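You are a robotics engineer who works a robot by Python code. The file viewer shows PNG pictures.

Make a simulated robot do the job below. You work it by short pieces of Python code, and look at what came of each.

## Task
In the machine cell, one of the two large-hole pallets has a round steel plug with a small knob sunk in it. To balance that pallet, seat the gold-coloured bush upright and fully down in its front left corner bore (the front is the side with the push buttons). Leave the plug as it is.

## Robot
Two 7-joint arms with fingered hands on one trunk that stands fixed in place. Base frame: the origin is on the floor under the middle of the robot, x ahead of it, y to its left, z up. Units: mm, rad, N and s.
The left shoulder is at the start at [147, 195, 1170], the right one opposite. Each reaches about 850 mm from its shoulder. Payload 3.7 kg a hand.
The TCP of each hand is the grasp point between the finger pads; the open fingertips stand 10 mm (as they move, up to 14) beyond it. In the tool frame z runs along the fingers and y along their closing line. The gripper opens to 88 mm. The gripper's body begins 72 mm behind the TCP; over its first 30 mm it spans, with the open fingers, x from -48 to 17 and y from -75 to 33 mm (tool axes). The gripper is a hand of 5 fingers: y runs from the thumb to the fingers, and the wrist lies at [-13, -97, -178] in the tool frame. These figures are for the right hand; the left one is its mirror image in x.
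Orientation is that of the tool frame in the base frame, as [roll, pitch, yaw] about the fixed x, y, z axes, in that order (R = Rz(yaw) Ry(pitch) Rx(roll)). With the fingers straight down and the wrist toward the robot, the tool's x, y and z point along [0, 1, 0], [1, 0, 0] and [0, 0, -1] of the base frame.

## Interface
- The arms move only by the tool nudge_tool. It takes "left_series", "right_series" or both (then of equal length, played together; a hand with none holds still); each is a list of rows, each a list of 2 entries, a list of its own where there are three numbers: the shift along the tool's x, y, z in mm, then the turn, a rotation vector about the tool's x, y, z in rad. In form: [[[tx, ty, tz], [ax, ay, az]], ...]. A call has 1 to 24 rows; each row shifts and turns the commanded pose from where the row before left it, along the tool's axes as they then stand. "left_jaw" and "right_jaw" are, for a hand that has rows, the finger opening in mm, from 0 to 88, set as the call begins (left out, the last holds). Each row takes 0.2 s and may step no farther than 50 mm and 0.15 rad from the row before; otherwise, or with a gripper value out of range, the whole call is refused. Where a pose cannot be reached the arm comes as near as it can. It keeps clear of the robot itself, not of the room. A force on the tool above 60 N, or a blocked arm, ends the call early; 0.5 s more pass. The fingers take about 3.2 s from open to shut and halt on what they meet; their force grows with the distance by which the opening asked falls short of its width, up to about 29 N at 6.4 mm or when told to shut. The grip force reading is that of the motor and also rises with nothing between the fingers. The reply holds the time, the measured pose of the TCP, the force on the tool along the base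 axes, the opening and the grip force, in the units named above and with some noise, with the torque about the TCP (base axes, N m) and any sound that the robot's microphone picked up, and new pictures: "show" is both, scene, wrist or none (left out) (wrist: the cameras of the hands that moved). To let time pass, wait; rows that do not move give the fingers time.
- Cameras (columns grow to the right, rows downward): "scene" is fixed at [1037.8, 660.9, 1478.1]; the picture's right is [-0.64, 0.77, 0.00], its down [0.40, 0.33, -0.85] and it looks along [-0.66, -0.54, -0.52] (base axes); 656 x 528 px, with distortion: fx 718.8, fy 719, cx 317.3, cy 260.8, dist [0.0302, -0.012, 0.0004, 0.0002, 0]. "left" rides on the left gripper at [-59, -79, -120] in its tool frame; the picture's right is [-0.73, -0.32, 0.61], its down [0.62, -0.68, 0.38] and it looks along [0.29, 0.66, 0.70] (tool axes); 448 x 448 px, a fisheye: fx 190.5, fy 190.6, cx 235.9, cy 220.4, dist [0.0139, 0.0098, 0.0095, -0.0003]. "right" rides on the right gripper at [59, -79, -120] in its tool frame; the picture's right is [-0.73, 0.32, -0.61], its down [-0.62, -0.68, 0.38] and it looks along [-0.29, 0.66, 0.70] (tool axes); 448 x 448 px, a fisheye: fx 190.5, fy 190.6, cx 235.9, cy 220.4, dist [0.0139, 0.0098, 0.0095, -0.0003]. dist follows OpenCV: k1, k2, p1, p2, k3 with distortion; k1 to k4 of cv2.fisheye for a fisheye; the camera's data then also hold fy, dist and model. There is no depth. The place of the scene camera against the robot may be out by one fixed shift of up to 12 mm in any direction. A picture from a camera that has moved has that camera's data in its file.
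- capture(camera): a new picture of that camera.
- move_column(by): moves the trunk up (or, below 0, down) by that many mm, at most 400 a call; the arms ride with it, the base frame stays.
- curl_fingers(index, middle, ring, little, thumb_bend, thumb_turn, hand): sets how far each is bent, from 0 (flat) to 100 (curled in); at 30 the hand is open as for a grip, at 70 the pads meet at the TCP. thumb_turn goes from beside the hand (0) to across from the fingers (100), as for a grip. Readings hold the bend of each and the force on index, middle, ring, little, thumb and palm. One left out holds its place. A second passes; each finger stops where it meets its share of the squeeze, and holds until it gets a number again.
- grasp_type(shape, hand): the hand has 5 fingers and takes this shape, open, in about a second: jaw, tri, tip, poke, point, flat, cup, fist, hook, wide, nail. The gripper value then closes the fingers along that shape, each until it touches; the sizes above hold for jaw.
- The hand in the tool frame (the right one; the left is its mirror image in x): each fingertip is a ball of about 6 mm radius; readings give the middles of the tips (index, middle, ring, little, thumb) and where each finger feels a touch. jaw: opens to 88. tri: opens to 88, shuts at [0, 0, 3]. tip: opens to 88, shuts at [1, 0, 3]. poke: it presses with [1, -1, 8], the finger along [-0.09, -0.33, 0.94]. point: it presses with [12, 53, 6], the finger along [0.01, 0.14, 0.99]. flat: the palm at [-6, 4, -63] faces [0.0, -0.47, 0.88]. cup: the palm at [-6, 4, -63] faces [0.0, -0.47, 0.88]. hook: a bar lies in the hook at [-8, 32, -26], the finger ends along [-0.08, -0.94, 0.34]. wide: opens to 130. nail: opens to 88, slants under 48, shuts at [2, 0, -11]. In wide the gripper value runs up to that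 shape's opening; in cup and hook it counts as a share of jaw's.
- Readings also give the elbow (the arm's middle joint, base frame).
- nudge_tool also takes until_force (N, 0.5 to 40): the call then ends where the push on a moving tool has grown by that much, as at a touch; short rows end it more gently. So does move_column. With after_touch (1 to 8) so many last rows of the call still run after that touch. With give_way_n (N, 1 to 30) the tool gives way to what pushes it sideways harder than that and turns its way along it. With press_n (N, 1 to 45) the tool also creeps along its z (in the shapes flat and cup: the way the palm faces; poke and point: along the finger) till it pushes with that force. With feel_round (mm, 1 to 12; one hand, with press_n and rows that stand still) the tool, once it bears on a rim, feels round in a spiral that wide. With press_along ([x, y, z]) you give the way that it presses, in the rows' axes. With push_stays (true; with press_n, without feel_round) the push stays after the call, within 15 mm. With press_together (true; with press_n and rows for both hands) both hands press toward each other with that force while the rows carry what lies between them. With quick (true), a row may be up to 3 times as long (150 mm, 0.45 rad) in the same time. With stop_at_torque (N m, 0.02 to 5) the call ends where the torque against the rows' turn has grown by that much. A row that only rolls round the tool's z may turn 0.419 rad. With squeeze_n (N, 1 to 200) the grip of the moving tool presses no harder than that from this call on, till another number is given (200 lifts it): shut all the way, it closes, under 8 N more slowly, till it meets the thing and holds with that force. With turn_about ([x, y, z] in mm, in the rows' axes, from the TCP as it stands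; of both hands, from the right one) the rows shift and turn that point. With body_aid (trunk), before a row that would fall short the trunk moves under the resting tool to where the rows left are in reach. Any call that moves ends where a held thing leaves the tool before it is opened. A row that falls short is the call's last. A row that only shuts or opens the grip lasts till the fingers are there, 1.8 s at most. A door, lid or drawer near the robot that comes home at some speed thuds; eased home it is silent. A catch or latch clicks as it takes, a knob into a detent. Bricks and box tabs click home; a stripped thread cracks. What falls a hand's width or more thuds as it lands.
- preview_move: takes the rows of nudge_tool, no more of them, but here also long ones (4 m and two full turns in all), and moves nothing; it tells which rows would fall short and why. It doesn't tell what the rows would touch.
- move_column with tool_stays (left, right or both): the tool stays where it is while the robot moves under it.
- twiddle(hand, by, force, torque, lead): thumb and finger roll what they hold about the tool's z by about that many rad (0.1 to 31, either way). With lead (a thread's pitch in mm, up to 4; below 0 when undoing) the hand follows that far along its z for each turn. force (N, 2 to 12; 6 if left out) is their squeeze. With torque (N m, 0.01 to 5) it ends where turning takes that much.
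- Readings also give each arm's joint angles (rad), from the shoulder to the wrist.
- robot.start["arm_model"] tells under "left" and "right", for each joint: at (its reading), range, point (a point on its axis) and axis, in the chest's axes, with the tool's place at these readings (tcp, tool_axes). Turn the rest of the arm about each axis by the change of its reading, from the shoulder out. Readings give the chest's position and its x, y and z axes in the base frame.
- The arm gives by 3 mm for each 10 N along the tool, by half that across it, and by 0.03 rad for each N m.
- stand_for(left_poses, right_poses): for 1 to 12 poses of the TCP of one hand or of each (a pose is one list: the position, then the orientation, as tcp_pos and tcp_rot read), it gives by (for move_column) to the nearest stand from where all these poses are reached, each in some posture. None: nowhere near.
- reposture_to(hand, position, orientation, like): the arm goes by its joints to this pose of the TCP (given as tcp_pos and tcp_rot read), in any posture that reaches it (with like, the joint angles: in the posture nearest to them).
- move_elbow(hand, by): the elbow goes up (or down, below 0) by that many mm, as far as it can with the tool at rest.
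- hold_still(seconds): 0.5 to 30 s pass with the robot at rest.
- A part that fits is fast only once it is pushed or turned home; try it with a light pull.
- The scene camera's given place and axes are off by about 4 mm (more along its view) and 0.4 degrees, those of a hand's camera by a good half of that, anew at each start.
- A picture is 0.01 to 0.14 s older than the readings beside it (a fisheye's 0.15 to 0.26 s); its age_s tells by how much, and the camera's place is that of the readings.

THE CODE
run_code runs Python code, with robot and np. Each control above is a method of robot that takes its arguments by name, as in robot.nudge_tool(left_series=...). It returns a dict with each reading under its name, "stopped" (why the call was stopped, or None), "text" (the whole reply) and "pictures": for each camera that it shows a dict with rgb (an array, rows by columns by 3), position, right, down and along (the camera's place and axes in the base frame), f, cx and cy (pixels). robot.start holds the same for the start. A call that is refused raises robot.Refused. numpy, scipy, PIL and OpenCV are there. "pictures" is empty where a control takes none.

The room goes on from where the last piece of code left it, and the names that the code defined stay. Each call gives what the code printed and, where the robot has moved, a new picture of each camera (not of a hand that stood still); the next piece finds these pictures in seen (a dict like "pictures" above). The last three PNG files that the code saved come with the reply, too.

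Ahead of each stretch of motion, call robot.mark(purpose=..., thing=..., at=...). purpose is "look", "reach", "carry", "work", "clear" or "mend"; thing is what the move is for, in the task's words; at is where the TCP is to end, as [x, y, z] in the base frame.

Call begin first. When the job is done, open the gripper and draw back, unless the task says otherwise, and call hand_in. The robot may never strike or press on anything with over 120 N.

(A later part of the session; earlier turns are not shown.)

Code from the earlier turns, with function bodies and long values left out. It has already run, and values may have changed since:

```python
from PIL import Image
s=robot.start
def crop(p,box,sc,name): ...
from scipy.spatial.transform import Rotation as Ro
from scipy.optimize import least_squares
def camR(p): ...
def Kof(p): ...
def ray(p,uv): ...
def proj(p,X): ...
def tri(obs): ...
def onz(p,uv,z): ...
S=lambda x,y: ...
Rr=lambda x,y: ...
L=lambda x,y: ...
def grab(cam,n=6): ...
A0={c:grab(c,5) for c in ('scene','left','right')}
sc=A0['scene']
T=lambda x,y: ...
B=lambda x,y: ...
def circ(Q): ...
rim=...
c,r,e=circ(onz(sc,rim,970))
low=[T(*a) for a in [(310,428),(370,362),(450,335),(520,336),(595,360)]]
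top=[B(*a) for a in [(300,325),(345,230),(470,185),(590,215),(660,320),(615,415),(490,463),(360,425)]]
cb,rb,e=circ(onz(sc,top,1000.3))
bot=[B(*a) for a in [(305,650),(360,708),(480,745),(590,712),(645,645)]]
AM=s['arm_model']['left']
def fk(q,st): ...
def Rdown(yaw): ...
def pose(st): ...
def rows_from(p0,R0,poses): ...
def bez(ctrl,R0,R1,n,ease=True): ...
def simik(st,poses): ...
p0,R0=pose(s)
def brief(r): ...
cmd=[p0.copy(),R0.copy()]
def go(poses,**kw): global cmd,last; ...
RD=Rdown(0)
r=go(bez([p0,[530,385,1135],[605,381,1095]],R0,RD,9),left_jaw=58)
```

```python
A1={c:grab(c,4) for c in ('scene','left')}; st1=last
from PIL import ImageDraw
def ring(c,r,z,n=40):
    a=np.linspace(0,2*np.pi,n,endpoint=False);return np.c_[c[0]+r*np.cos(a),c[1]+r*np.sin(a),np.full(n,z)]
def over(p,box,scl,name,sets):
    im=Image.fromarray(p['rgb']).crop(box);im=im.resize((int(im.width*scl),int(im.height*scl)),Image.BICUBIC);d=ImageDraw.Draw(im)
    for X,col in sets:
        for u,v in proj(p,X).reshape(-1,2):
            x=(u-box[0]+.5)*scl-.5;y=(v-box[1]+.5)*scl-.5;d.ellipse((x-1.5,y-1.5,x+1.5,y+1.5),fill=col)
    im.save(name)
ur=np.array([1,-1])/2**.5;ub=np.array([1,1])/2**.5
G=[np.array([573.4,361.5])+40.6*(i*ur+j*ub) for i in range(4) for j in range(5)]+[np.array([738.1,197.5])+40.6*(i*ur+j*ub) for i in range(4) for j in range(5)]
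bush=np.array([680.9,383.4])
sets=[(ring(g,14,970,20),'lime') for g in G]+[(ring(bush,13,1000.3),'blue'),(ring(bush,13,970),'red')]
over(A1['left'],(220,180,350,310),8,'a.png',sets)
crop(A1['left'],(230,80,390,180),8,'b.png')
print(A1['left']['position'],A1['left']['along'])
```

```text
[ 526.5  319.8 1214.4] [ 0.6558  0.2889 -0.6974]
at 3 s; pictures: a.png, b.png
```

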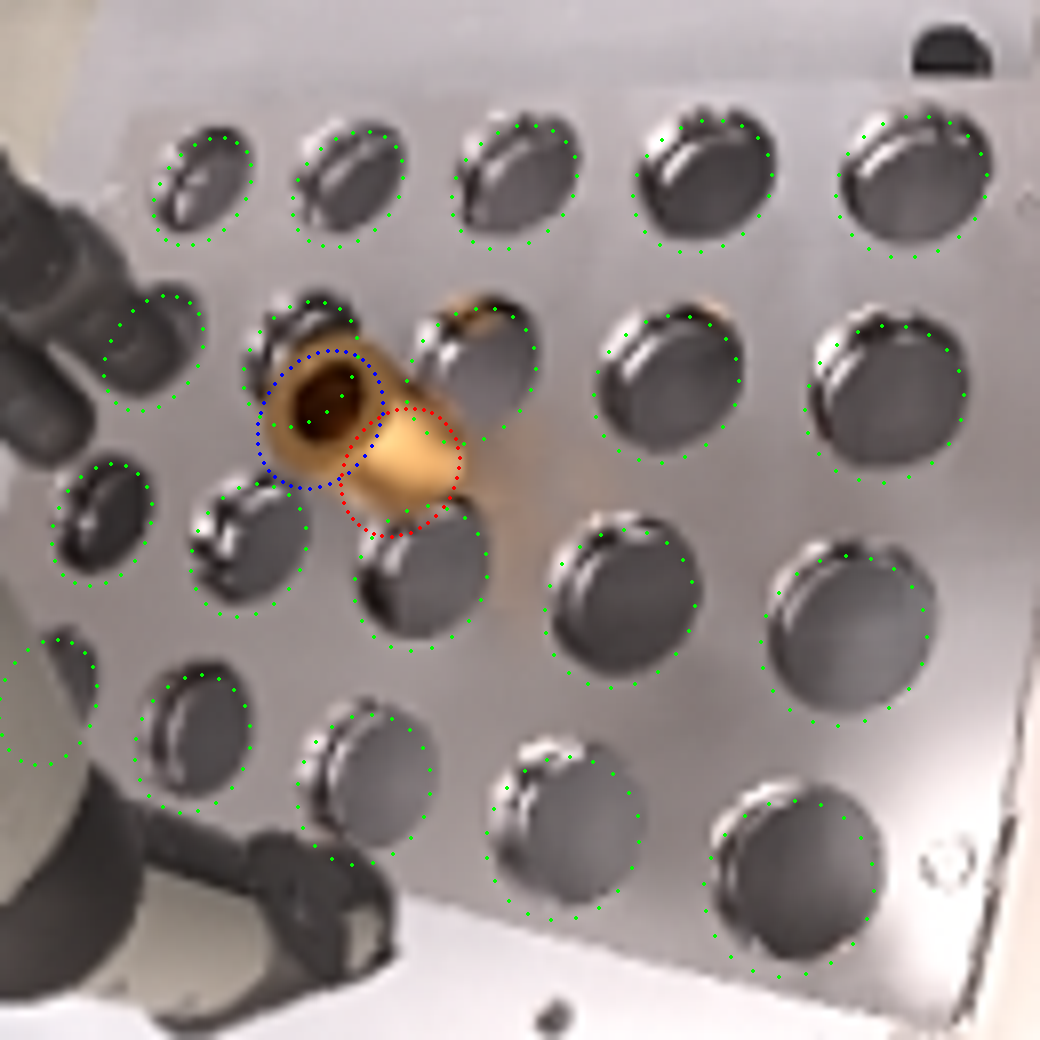

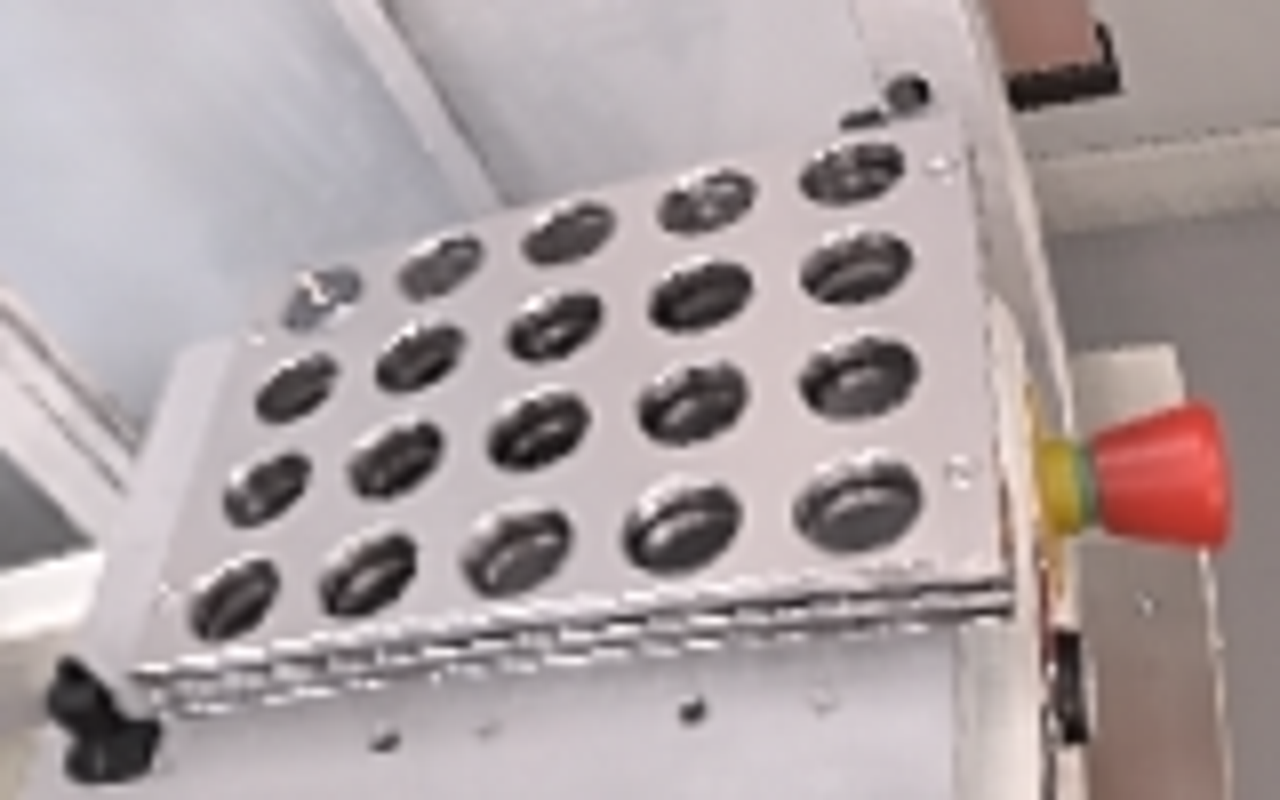

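```python
def C(box,scl): return lambda x,y:(box[0]+(x+.5)/scl-.5,box[1]+(y+.5)/scl-.5)
La=C((220,180),8);Lb=C((230,80),8)
obs=[] # (view, key, uv)
views={'s':('scene',A0['scene']),'r0':('right',A0['right']),'l0':('left',A0['left']),'l1':('left',A1['left'])}
def add(v,f,d):
    for k,uv in d.items(): obs.append((v,k,np.array(f(*uv))))
add('l1',La,{(0,3,0):(915,175),(0,3,1):(706,174),(0,3,2):(518,174),(0,3,3):(350,175),(0,3,4):(204,179),(0,2,0):(889,387),(0,2,1):(670,378),(0,1,0):(851,624),(0,1,1):(625,595),(0,1,4):(104,513),(0,0,0):(797,869),(0,0,1):(567,820),(0,0,2):(368,774),(0,0,3):(197,728),'b':(327,402)})
add('l1',Lb,{(1,0,0):(857,503),(1,0,1):(682,526),(1,0,2):(517,551),(1,0,3):(368,575),(1,0,4):(234,599),(1,3,0):(852,172),(1,3,1):(706,201),(1,3,2):(568,232),(1,3,3):(440,264)})
add('s',S,{(1,0,0):(365,149),(1,1,0):(263,156),(1,2,0):(162,163),(1,3,0):(61,170),(1,0,1):(353,223),(1,0,2):(342,305),(1,2,2):(117,321),(0,0,0):(919,112),(0,1,0):(825,118),(0,2,0):(730,124),(0,3,0):(634,131),(0,0,3):(978,343),(0,1,3):(867,351),(0,2,3):(757,360),(0,3,3):(645,369),(0,3,2):(641,281),(0,0,2):(956,258)})
add('s',B,{'b':(479,321)})
add('r0',Rr,{(1,0,0):(728,572),(1,3,0):(985,590),(1,0,2):(719,423),(1,0,4):(716,297),(1,3,3):(948,391),(0,0,0):(144,557),(0,3,0):(459,562),(0,0,3):(205,311),(0,3,3):(479,329),(0,0,4):(225,245),(0,3,4):(489,266),(0,1,1):(263,467),'b':(332,319)})
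add('l0',L,{(1,0,0):(636,277),(1,3,0):(652,125),(1,0,2):(469,318),(1,0,4):(326,355),(0,0,0):(562,757),(0,3,0):(609,469),(0,0,3):(265,765),(0,3,3):(342,514),(0,0,4):(189,767),(0,3,4):(268,528),(0,1,0):(582,649),'b':(328,580)})
def corr(p,d):
    q=dict(p);R=camR(p);U,_,Vt=np.linalg.svd(R);R=U@Vt
    q['position']=p['position']+R@d[:3];R2=R@Ro.from_rotvec(d[3:]).as_matrix()
    q['right'],q['down'],q['along']=R2.T;return q
def pt(x,k):
    if k=='b': return x[8:11]
    o=x[2*k[0]:2*k[0]+2];a=x[4+k[0]]
    return np.r_[o+x[6]*(k[1]*np.array([np.sin(a),-np.cos(a)])+k[2]*np.array([np.cos(a),np.sin(a)])),x[7]]
ci={'scene':11,'left':17,'right':23}
def vcam(x,v):
    n,p=views[v];q=corr(p,x[ci[n]:ci[n]+6]);j=29+6*list(views).index(v)
    return corr(q,x[j:j+6])
extra=[] # (camera name, picture, world point, uv, sigma)
def ba():
    x0=np.r_[573.4,361.5,738.1,197.5,.785,.785,40.6,970,680.9,383.4,1000.3,np.zeros(18+6*len(views))]
    def res(x):
        cs={v:vcam(x,v) for v in views}
        r=[(proj(cs[v],pt(x,k))-uv)/0.35 for v,k,uv in obs]
        r+=[(proj(corr(p,x[ci[n]:ci[n]+6]),X)-uv)/sg for n,p,X,uv,sg in extra]
        r+=[x[11:14]/5,x[14:17]/.006,x[17:20]/2,x[20:23]/.004,x[23:26]/2,x[26:29]/.004]
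        r+=[(x[29:].reshape(-1,6)/[.3,.3,.3,.001,.001,.001]).ravel()]
        return np.concatenate(r)
    o=least_squares(res,x0,x_scale='jac');sd=np.sqrt(np.diag(np.linalg.inv(o.jac.T@o.jac)))
    np.set_printoptions(suppress=True,precision=3,linewidth=150)
    print('rms',np.sqrt(np.mean(o.fun[:2*len(obs)]**2))*.35);print(o.x[:11],sd[:11]);print(o.x[11:29].reshape(3,6));return o.x
X=ba()
def tips(st):
    p,R=pose(st);return np.array(st['left_fingertips'])@R.T+p
def ball(p,c,r=6,n=24):
    d=c-p['position'];d/=np.linalg.norm(d);a=np.cross(d,[0,0,1]);a/=np.linalg.norm(a);b=np.cross(d,a);t=np.linspace(0,6.283,n)[:,None]
    return c+r*(np.cos(t)*a+np.sin(t)*b)
q=corr(A1['scene'],X[11:17]);over(q,(320,290,440,380),8,'a.png',[(ball(q,t),'lime') for t in tips(st1)])
q=vcam(X,'l1');over(q,(190,190,290,320),8,'b.png',[(ball(q,t),'lime') for t in tips(st1)])
```

```text
rms 0.19143619161275896
[572.547 360.006 738.521 194.712   0.786   0.783  40.746 966.631 680.429 381.371 997.171] [1.559 1.617 1.813 1.648 0.003 0.003 0.164 2.062 1.682 1.661 1.995]
[[-4.752 -1.338 -3.302 -0.001  0.003 -0.001]
 [ 0.185  1.235  0.449 -0.004  0.007  0.002]
 [ 0.509  0.177 -0.288 -0.005  0.002 -0.003]]
at 3 s; pictures: a.png, b.png
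```

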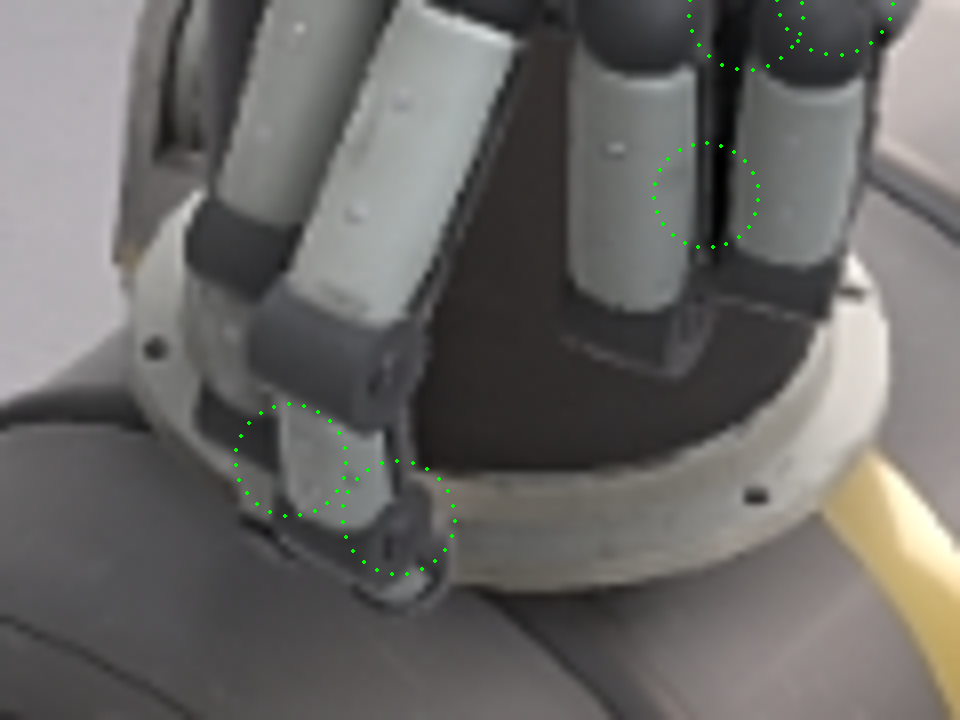

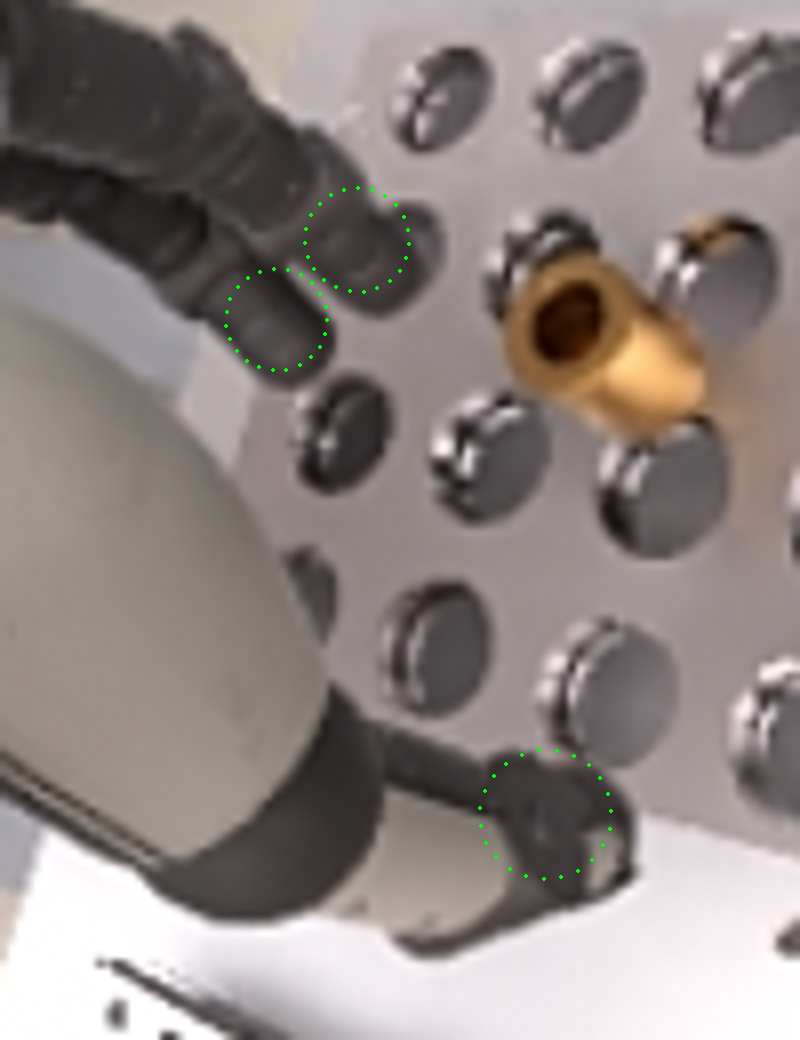

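```python
robot.mark(purpose='reach',thing='gold-coloured bush',at=[680.4,381.4,1020])
r=go(bez([cmd[0],[678,382,1070],[680.4,382,1020]],RD,RD,7),left_jaw=46)
A2={c:grab(c,4) for c in ('scene','left')}; st2=last
def model(X,rb=13.1):
    return [(ring(pt(X,(a,i,j)),14.1,X[7],20),'lime') for a in (0,1) for i in range(4) for j in range(5)]+[(ring(X[8:10],rb,X[10]),'blue'),(ring(X[8:10],rb,X[7]),'red')]
q=corr(A2['scene'],X[11:17]);over(q,(280,390,400,510),8,'a.png',model(X)+[(ball(q,t),'yellow') for t in tips(st2)])
q=corr(A2['left'],X[17:23]);over(q,(190,170,350,350),6,'b.png',model(X)+[(ball(q,t),'yellow') for t in tips(st2)])
print(A2['left']['position'])
```

```text
{'stopped': None, 't': 5.1, 'left_tcp_pos': [679.7, 381.3, 1018.6], 'left_tcp_rot': [3.141, 0.0, 1.575], 'left_ft_force': [-1.1, -0.3, -0.1], 'left_wrist_torque': [-0.01, -0.03, 0.0], 'left_gripper_width': 46.5, 'left_grip_force': 0.0, 'left_shape': 'tri', 'left_bend': [49.0, 49.0, 95.0, 96.0, 47.0, 100.0], 'left_finger forces': [0.0, 0.0, 0.0, 0.0, 0.0, 0.1], 'left_fingertips': [[-7.6, 29.6, 2.9], [6.6, 28.9, 3.4], [20.4, -5.8, -46.6], [30.1, -6.9, -51.7], [-0.2, -29.5, 2.7]], 'left_joint angles': [-0.449, 2.122, 0.541, 1.641, 1.602, -0.661, 0.567], 'left_elbow': [296.6, 467.6, 1286.4], "left joints allow a turn about the tool's z of": [1.92, -2.269], 'chest position': [128.4, -0.3, 1175.4]}
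[ 601.2  322.4 1139. ]
at 5 s; pictures: scene, left, a.png, b.png
```

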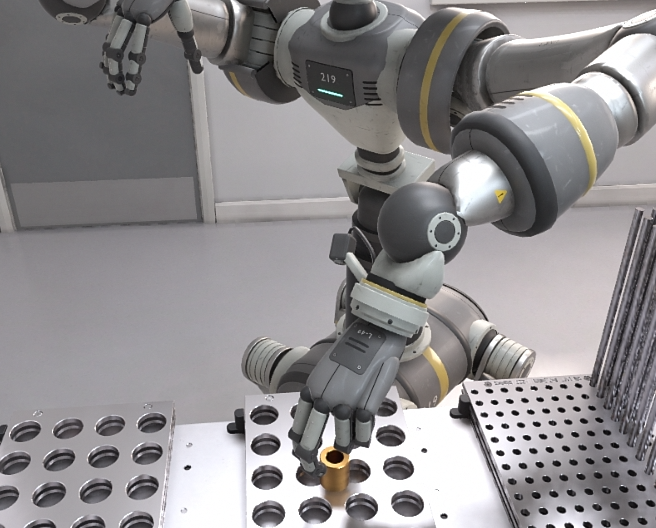

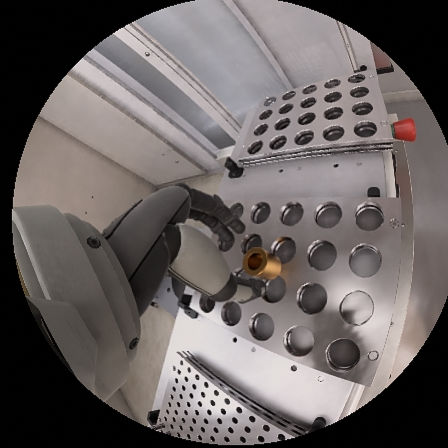

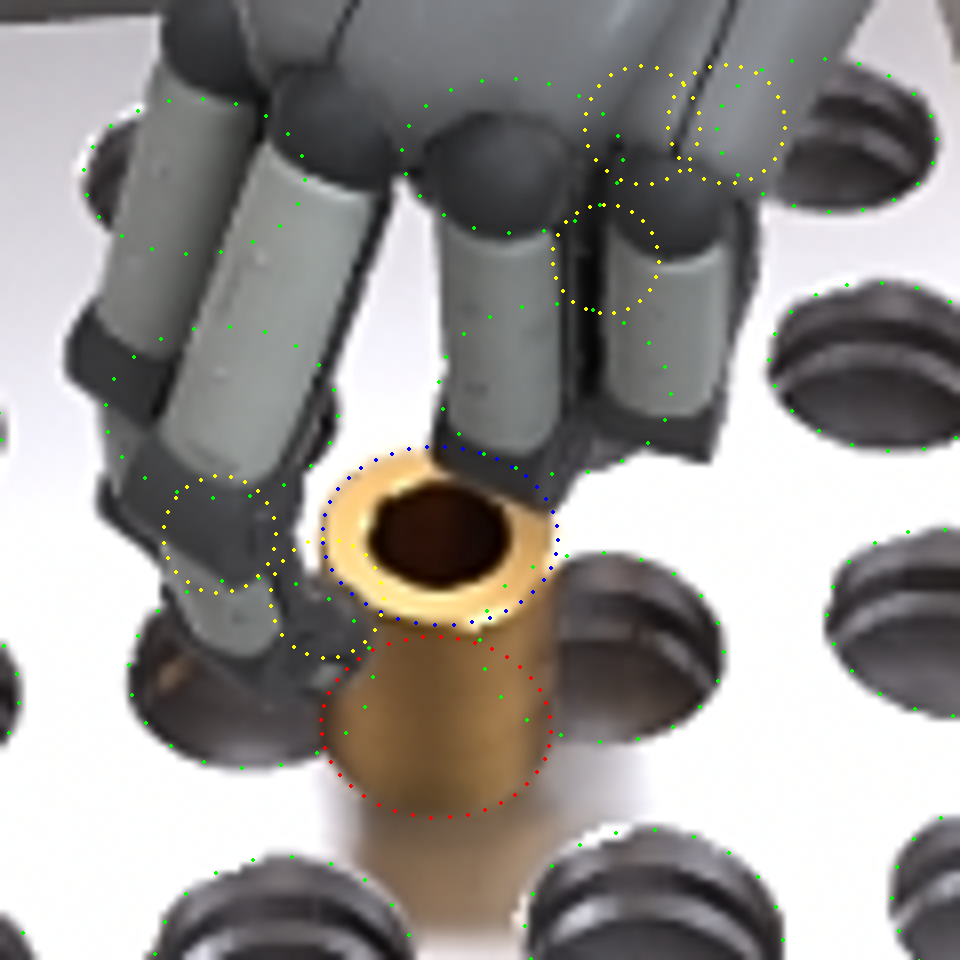

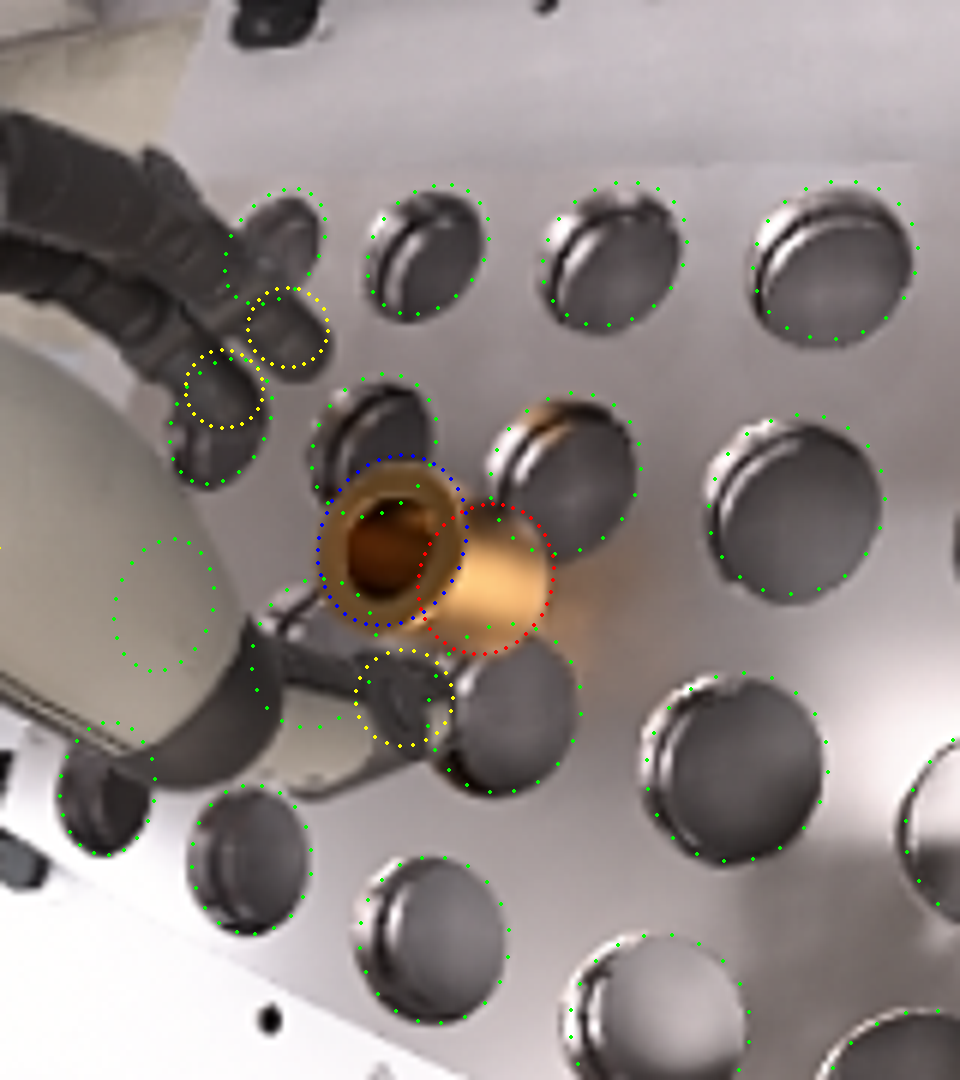

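```python
views['l2']=('left',A2['left'])
add('l2',C((190,170),6),{(0,3,0):(831,267),(0,3,1):(610,261),(0,3,2):(424,256),(0,2,0):(793,511),(0,1,0):(733,769),(0,0,1):(431,939),(0,0,2):(249,860),'b':(390,547)})
X=ba()
q=vcam(X,'l2')
crop(A2['left'],(300,100,410,180),10,'a.png')
t0=pt(X,(1,0,0));print(t0)
over(q,(340,105,400,165),16,'b.png',[(ring(t0,14.1,X[7]),'lime'),(ring(t0,14.1,X[7]-13.5),'yellow'),(ring(t0,14.1,X[7]-20),'red')])
```

```text
rms 1.9820372306524674
[582.132 378.961 764.945 210.89    0.829   0.819  43.387 950.723 687.744 397.038 970.325] [1.547 1.606 1.741 1.614 0.002 0.003 0.142 1.868 1.62  1.636 1.845]
[[ 19.338  13.158 -59.72   -0.003  -0.025  -0.021]
 [ 12.009   2.193  -5.762  -0.037  -0.046  -0.019]
 [  1.055  -3.722   0.271   0.023   0.005  -0.017]]
[764.945 210.89  950.723]
at 5 s; pictures: a.png, b.png
```

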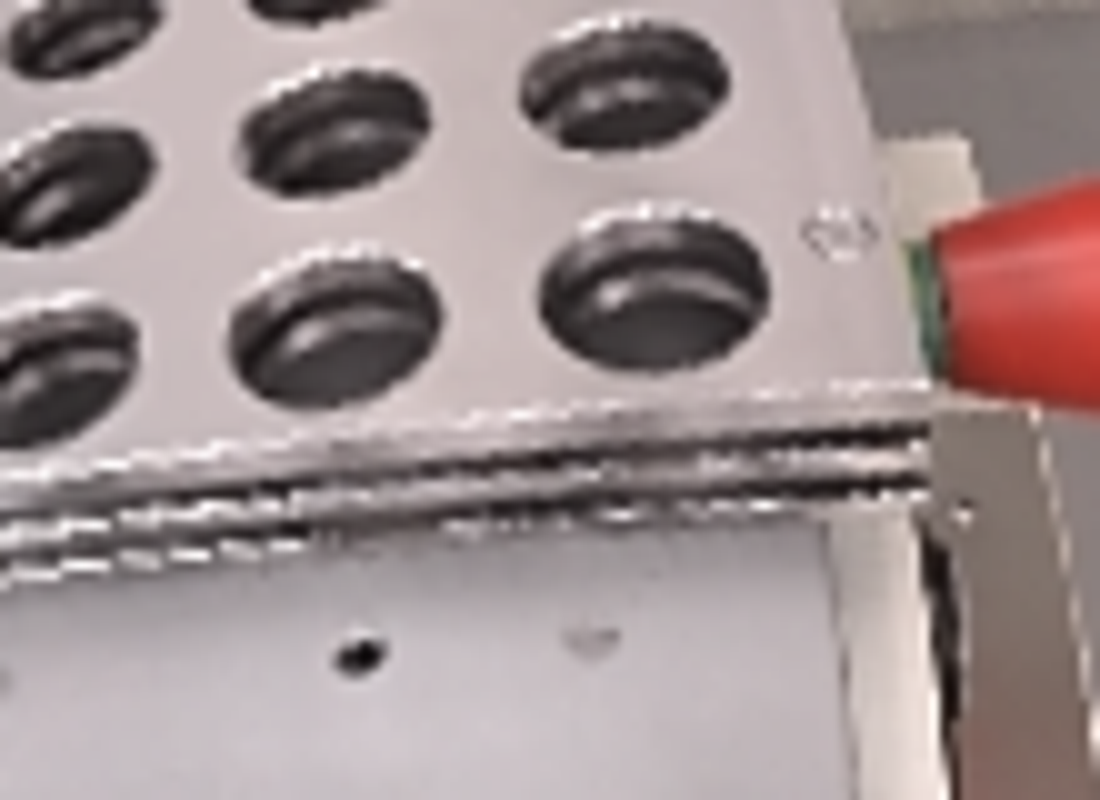

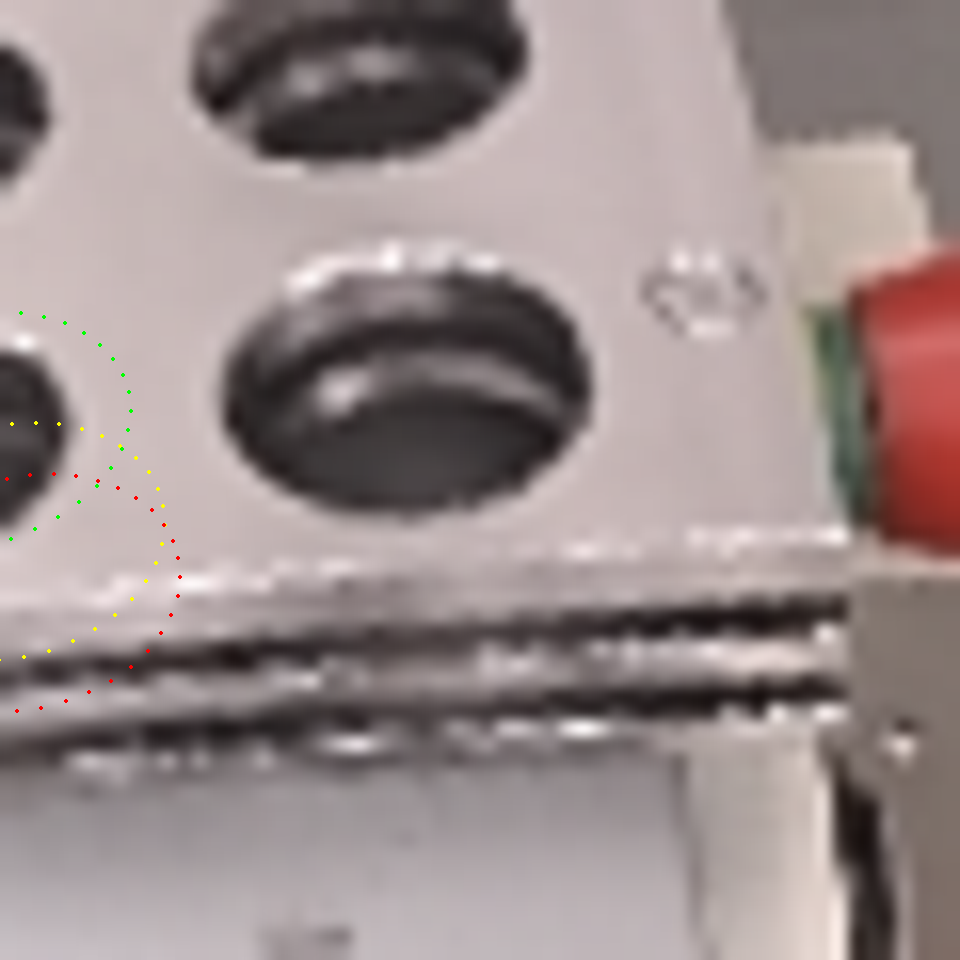

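```python
obs[:]=[(v,(k[0],k[1],k[2]+1) if v=='l2' and k!='b' else k,uv) for v,k,uv in obs]
add('l2',C((300,100),10),{(1,0,0):(654,291),(1,0,1):(335,331),(1,1,0):(624,86),(1,1,1):(333,132)})
X=ba()
q=vcam(X,'l2')
t0=pt(X,(1,0,0));print(t0)
f=C((340,105),16)
e=onz(q,f(790,540),X[7]);print(e)
for dz in (0,6,10,14,18,20,22): print(dz,((proj(q,e-[0,0,dz])-[340,105]+.5)*16).round())
over(q,(340,105,400,165),16,'b.png',[(ring(t0,14.1,X[7]),'lime'),(ring(t0,14.1,X[7]-13.5),'yellow'),(ring(t0,14.1,X[7]-20),'red')])
```

```text
rms 0.1933947815714245
[572.226 360.477 739.2   195.162   0.788   0.785  40.885 964.73  680.384 382.215 995.393] [1.533 1.58  1.67  1.597 0.002 0.003 0.123 1.795 1.588 1.596 1.76 ]
[[-3.395 -0.206 -4.958 -0.001  0.002 -0.002]
 [ 0.061  0.899  0.111 -0.008  0.008  0.001]
 [ 0.308  0.528 -0.079 -0.004  0.002 -0.004]]
[739.2   195.162 964.73 ]
[706.98  189.695 964.73 ]
0 [791. 540.]
6 [792. 600.]
10 [793. 638.]
14 [794. 676.]
18 [794. 713.]
20 [794. 731.]
22 [794. 748.]
at 5 s; pictures: b.png
```

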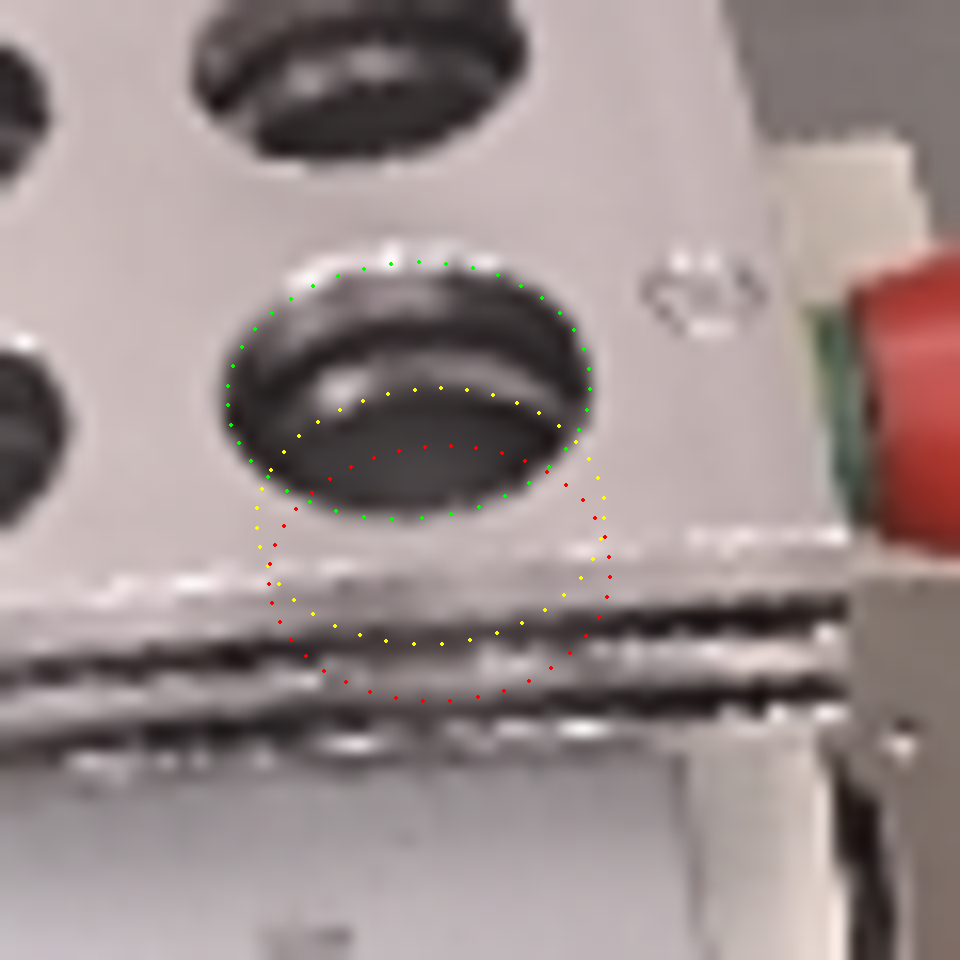

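```python
robot.mark(purpose='reach',thing='gold-coloured bush',at=[680.4,382.6,993.2])
r=go(bez([cmd[0],[680.4,383.1,1003],[680.4,383.1,994]],RD,RD,5),left_jaw=38)
A3={c:grab(c,3) for c in ('scene','left')}; st3=last
q=corr(A3['scene'],X[11:17]);over(q,(280,400,400,520),8,'a.png',model(X)[-2:]+[(ball(q,t),'yellow') for t in tips(st3)[[0,1,4]]])
q=corr(A3['left'],X[17:23]);over(q,(200,190,310,320),8,'b.png',model(X)+[(ball(q,t),'yellow') for t in tips(st3)])
print(A3['left']['position'])
```

```text
{'stopped': None, 't': 6.4, 'left_tcp_pos': [682.2, 382.3, 992.3], 'left_tcp_rot': [3.141, 0.0, 1.573], 'left_ft_force': [0.4, 0.4, 0.3], 'left_wrist_torque': [-0.02, 0.0, 0.0], 'left_gripper_width': 38.8, 'left_grip_force': 0.0, 'left_shape': 'tri', 'left_bend': [52.0, 53.0, 95.0, 96.0, 52.0, 100.0], 'left_finger forces': [0.0, 0.0, 0.0, 0.1, 0.0, 0.0], 'left_fingertips': [[-7.3, 24.9, 3.0], [6.5, 25.0, 3.6], [21.1, -6.5, -45.0], [30.1, -6.9, -51.7], [-0.2, -25.1, 1.7]], 'left_joint angles': [-0.501, 2.131, 0.525, 1.641, 1.553, -0.602, 0.611], 'left_elbow': [303.3, 467.2, 1279.3], "left joints allow a turn about the tool's z of": [1.92, -2.269], 'chest position': [128.4, -0.2, 1175.4]}
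[ 602.   322.9 1111.9]
at 6 s; pictures: scene, left, a.png, b.png
```

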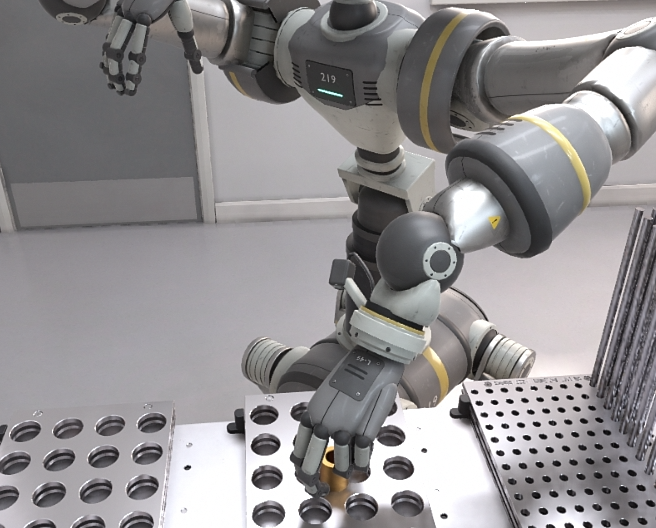

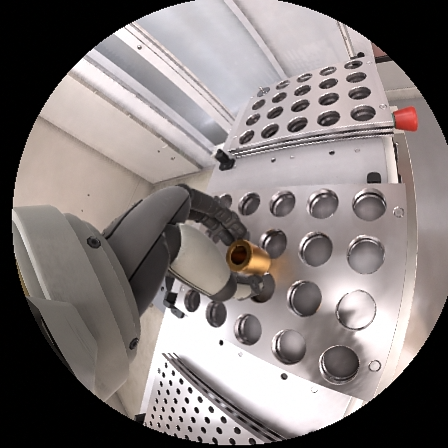

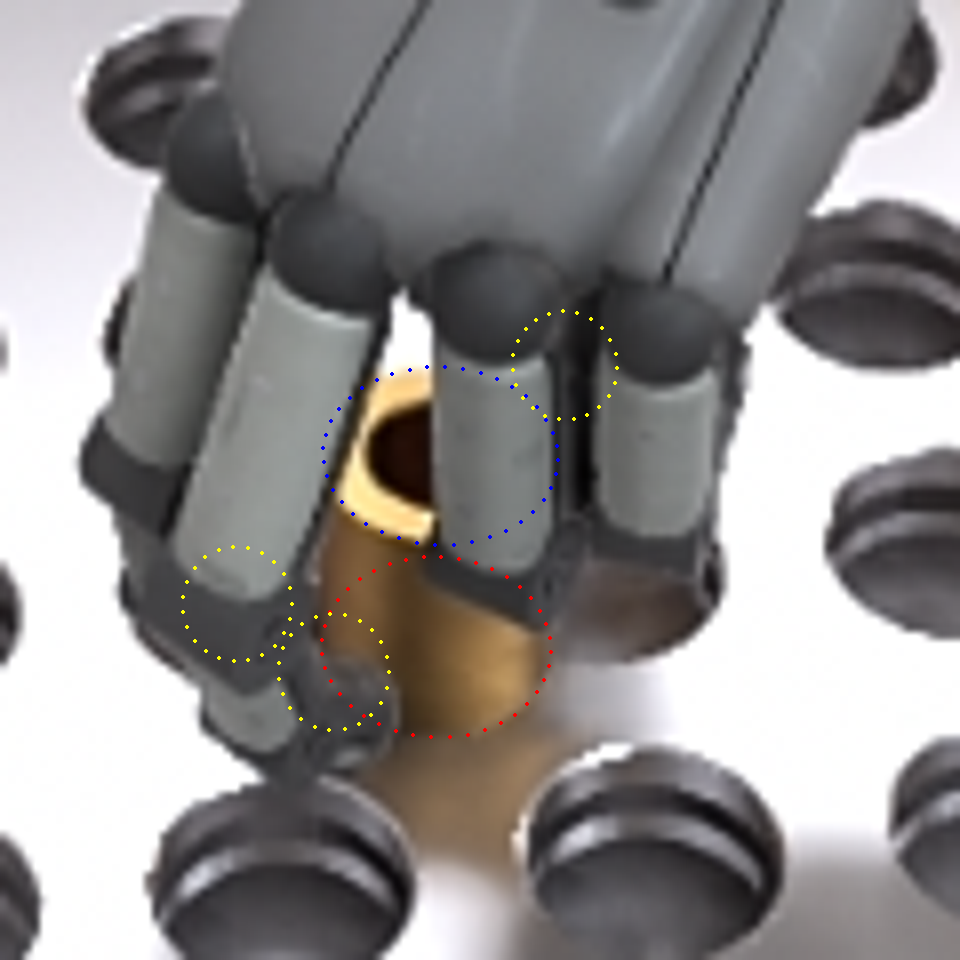

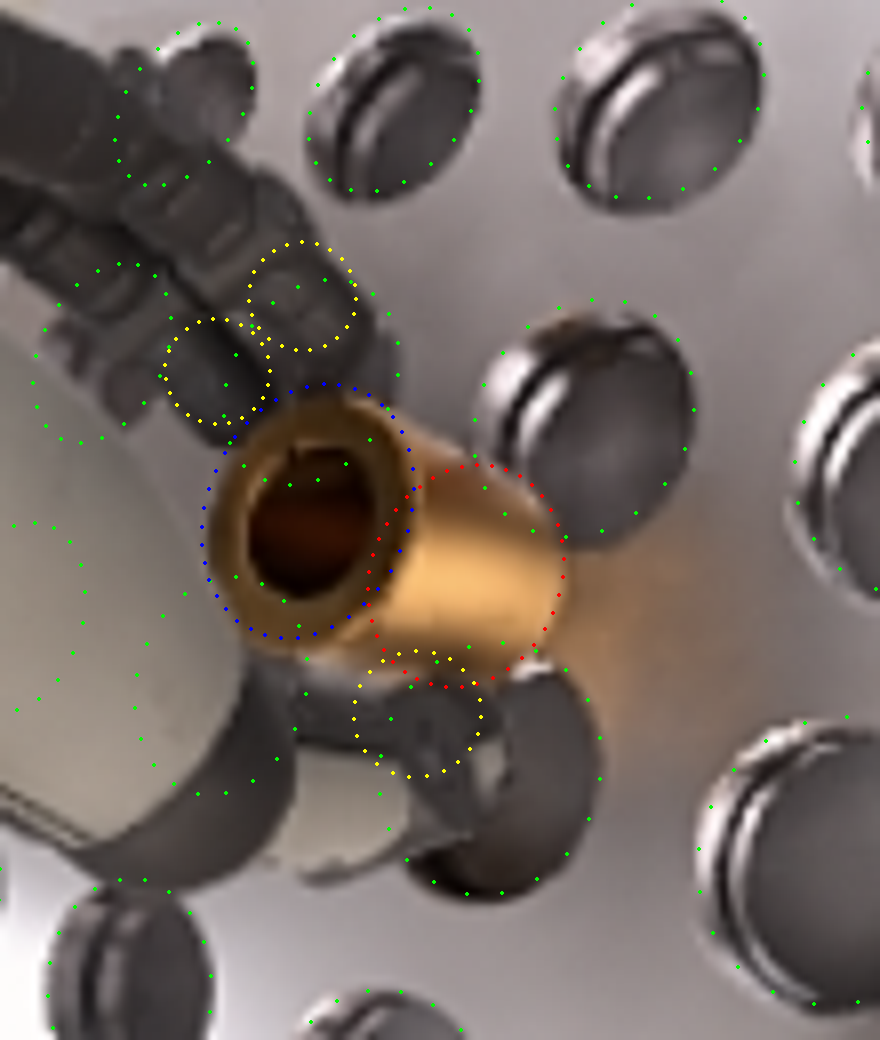

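```python
g=np.array([680.4,383.1,994.8])
r=go([(g,RD)]*6,left_jaw=0,squeeze_n=12)
print(r['text'])
A4={c:grab(c,3) for c in ('scene','left')}; st4=last
q=corr(A4['scene'],X[11:17]);over(q,(280,400,400,520),8,'a.png',model(X)[-2:]+[(ball(q,t),'yellow') for t in tips(st4)[[0,1,4]]])
q=corr(A4['left'],X[17:23]);over(q,(200,190,310,320),8,'b.png',model(X)+[(ball(q,t),'yellow') for t in tips(st4)])
print(A4['left']['position'])
```

```text
{'stopped': None, 't': 8.8, 'left_tcp_pos': [681.4, 382.6, 994.4], 'left_tcp_rot': [3.141, 0.0, 1.573], 'left_ft_force': [0.0, 0.8, 0.9], 'left_mean force': [-0.18, -0.04, -0.07], 'left_wrist_torque': [-0.03, 0.01, 0.01], 'left_gripper_width': 18.1, 'left_grip_force': 12.3, 'left_shape': 'tri', 'left_bend': [62.0, 63.0, 100.0, 100.0, 60.0, 100.0], 'left_finger forces': [6.4, 5.9, 0.0, 0.1, 11.1, 0.0], 'left_fingertips': [[-7.9, 15.3, 3.2], [6.6, 13.6, 2.6], [21.4, -5.7, -54.0], [30.2, -5.8, -58.4], [0.2, -17.1, 2.0]], 'left_touch': [[-6.3, 11.5, 2.7], [5.0, 11.2, 3.6], None, None, [0.2, -14.0, 1.8]], 'left_joint angles': [-0.497, 2.128, 0.525, 1.641, 1.555, -0.604, 0.607], 'left_elbow': [303.6, 468.1, 1277.3], "left joints allow a turn about the tool's z of": [1.92, -2.269], 'chest position': [128.4, -0.2, 1175.4]}
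t: 8.8
left_tcp_pos: [681.4, 382.6, 994.4]
left_tcp_rot: [3.141, 0.0, 1.573]
left_ft_force: [0.0, 0.8, 0.9]
left_mean force: [-0.18, -0.04, -0.07]
left_wrist_torque: [-0.03, 0.01, 0.01]
left_gripper_width: 18.1
left_grip_force: 12.3
left_shape: tri
left_bend: [62.0, 63.0, 100.0, 100.0, 60.0, 100.0]
left_finger forces: [6.4, 5.9, 0.0, 0.1, 11.1, 0.0]
left_fingertips: [[-7.9, 15.3, 3.2], [6.6, 13.6, 2.6], [21.4, -5.7, -54.0], [30.2, -5.8, -58.4], [0.2, -17.1, 2.0]]
left_touch: [[-6.3, 11.5, 2.7], [5.0, 11.2, 3.6], -, -, [0.2, -14.0, 1.8]]
left_joint angles: [-0.497, 2.128, 0.525, 1.641, 1.555, -0.604, 0.607]
left_elbow: [303.6, 468.1, 1277.3]
right_tcp_pos: [539.5, 20.0, 1240.0]
right_tcp_rot: [-3.141, 0.0, 1.571]
right_ft_force: [-0.5, -0.2, 0.0]
right_mean force: [-0.11, 0.22, 0.19]
right_wrist_torque: [-0.01, -0.01, 0.02]
right_gripper_width: 87.8
right_grip_force: 0.0
right_shape: jaw
right_bend: [30.0, 30.0, 30.0, 30.0, 30.0, 97.0]
right_finger forces: [0.0, 0.1, 0.1, 0.1, 0.0, 0.0]
right_fingertips: [[5.6, 49.1, 1.7], [-9.4, 49.9, 2.4], [-22.2, 49.5, -0.4], [-36.3, 47.4, -16.2], [0.8, -49.3, 1.4]]
right_joint angles: [2.236, 0.311, -1.141, 1.838, -1.791, 1.957, -1.723]
right_elbow: [450.8, -273.1, 1287.9]
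left joints allow a turn about the tool's z of: [1.92, -2.269]
trunk travel left (down, up): [-191.0, 224.0]
chest position: [128.4, -0.2, 1175.4]
chest axes: [[0.9448, 0.0, -0.3275], [0.0, 1.0, 0.0], [0.3275, 0.0, 0.9448]]
[ 601.   324.2 1113.1]
at 9 s; pictures: scene, left, a.png, b.png
```

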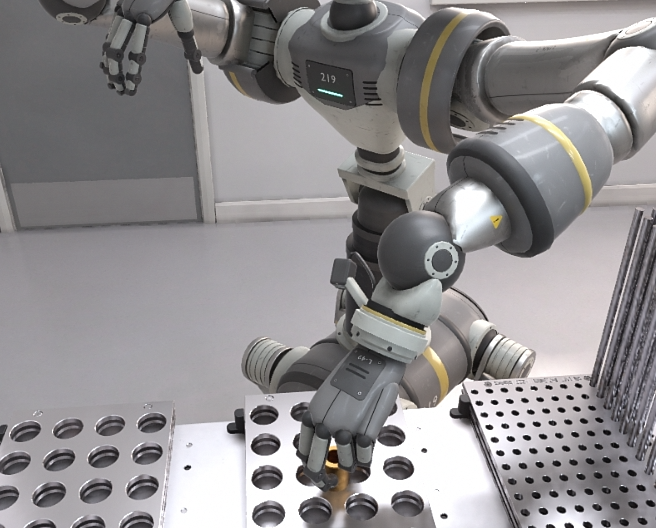

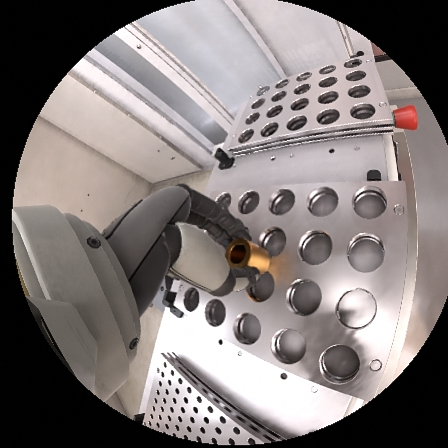

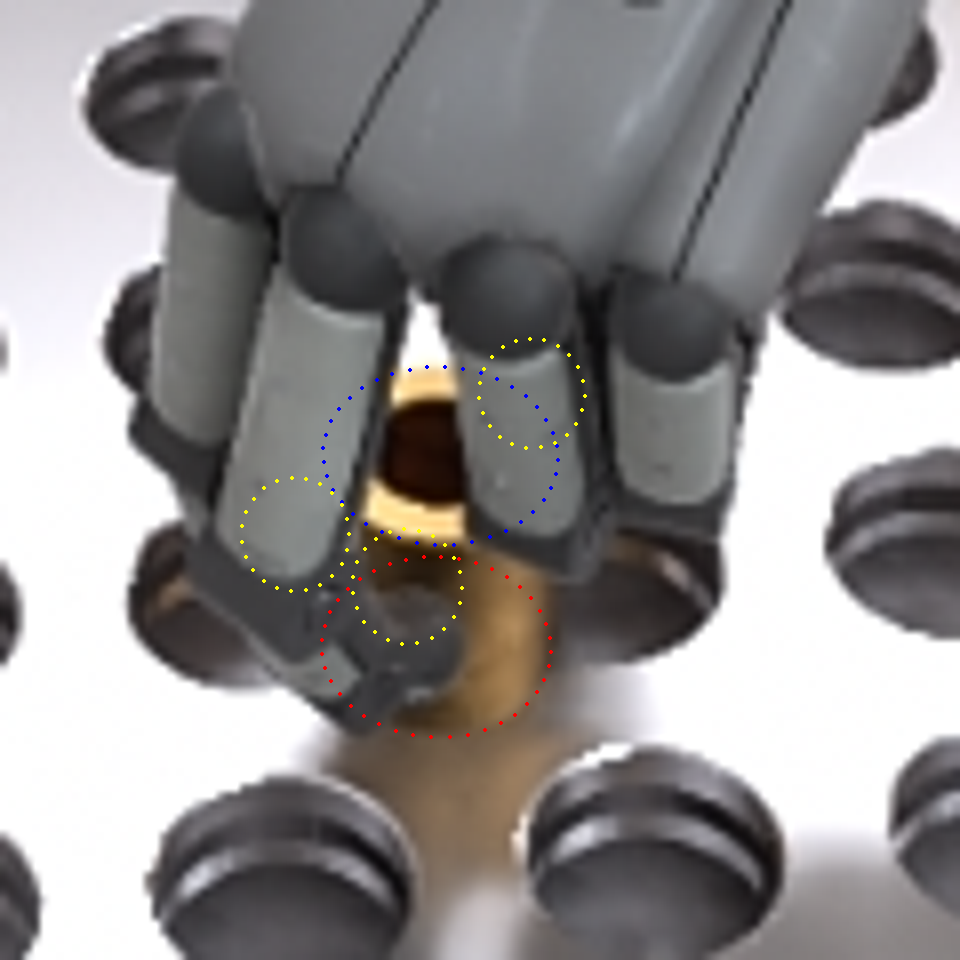

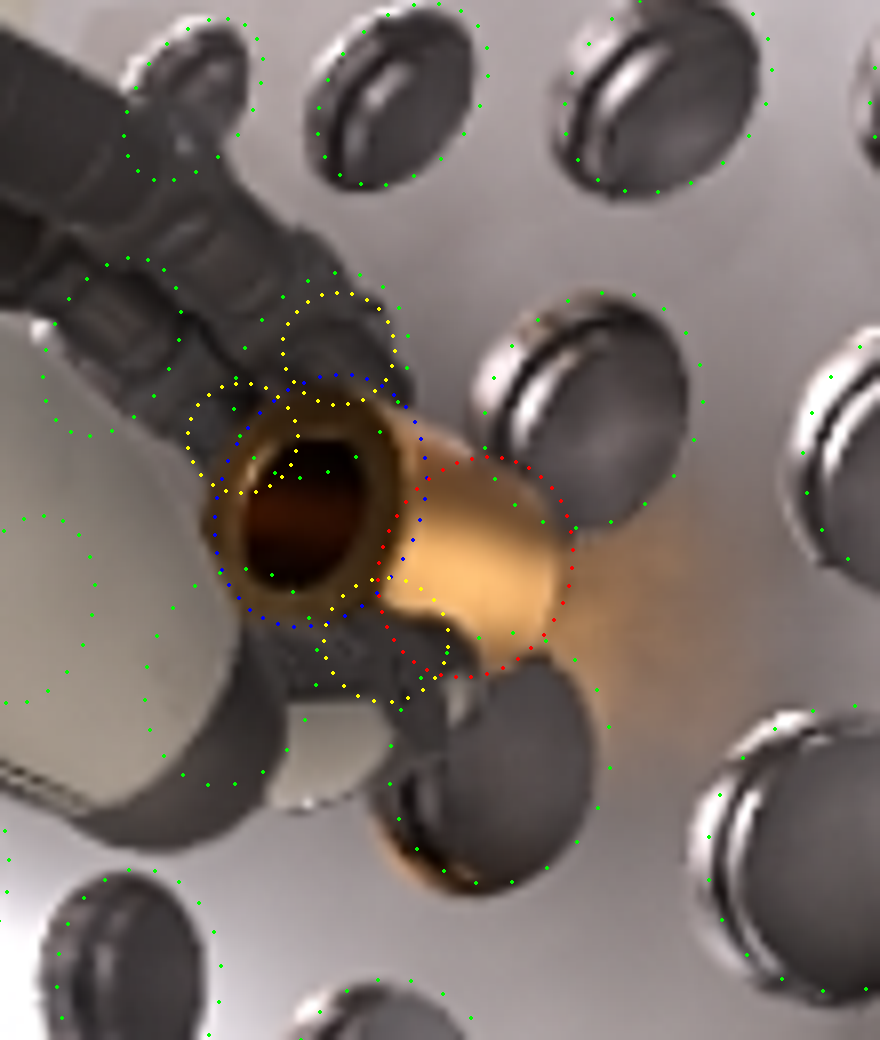

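```python
h=np.array([739.6,196.1,1003.0])
ps=bez([cmd[0],cmd[0]+[0,0,45],(cmd[0]+h)/2+[0,0,50],h+[0,0,40],h],RD,RD,16)
pv=robot.preview_move(left_series=rows_from(cmd[0],cmd[1],ps+[(h-[0,0,30],RD)]));print(pv['text'])
if 'every row is in reach' in pv['text']:
    robot.mark(purpose='carry',thing='gold-coloured bush',at=[739.6,196.1,977])
    r=go(ps)
    A5={c:grab(c,4) for c in ('scene','left','right')}; st5=last
    crop(A5['scene'],(105,360,205,460),10,'a.png')
    q=corr(A5['left'],X[17:23]);over(q,(200,150,380,330),6,'b.png',model(X))
    crop(A5['left'],(215,225,295,295),14,'c.png')
```

```text
every row is in reach
left fingertips at the last pose, as now bent (base frame): [[755.0, 187.0, 970.0], [754.0, 202.0, 970.0], [734.0, 216.0, 1027.0], [734.0, 226.0, 1031.0], [723.0, 195.0, 971.0]]
{'stopped': 'stopped in row 12 (left hand): the held thing left the tool; the commanded pose is now the measured one', 't': 11.5, 'left_tcp_pos': [732.4, 220.3, 1027.0], 'left_tcp_rot': [-3.14, -0.001, 1.575], 'left_ft_force': [0.4, -0.1, 0.0], 'left_wrist_torque': [-0.02, 0.01, -0.01], 'left_gripper_width': 6.0, 'left_grip_force': 0.1, 'left_shape': 'tri', 'left_bend': [67.0, 69.0, 96.0, 96.0, 66.0, 100.0], 'left_finger forces': [0.1, 0.1, 0.0, 0.0, 0.0, 0.0], 'left_fingertips': [[-7.4, 8.6, 3.4], [8.4, 7.7, 3.0], [20.5, -6.0, -47.0], [30.7, -7.0, -52.3], [0.2, -10.4, 2.4]], 'left_joint angles': [-0.696, 2.436, 0.855, 1.59, 1.442, -0.796, 0.969], 'left_elbow': [383.6, 392.6, 1291.7], "left joints allow a turn about the tool's z of": [1.571, -0.873], 'chest position': [128.7, -0.3, 1175.6]}
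{'stopped in row 12 (left hand)': 'the held thing left the tool; the commanded pose is now the measured one'}
at 12 s; pictures: scene, left, a.png, b.png, c.png
```

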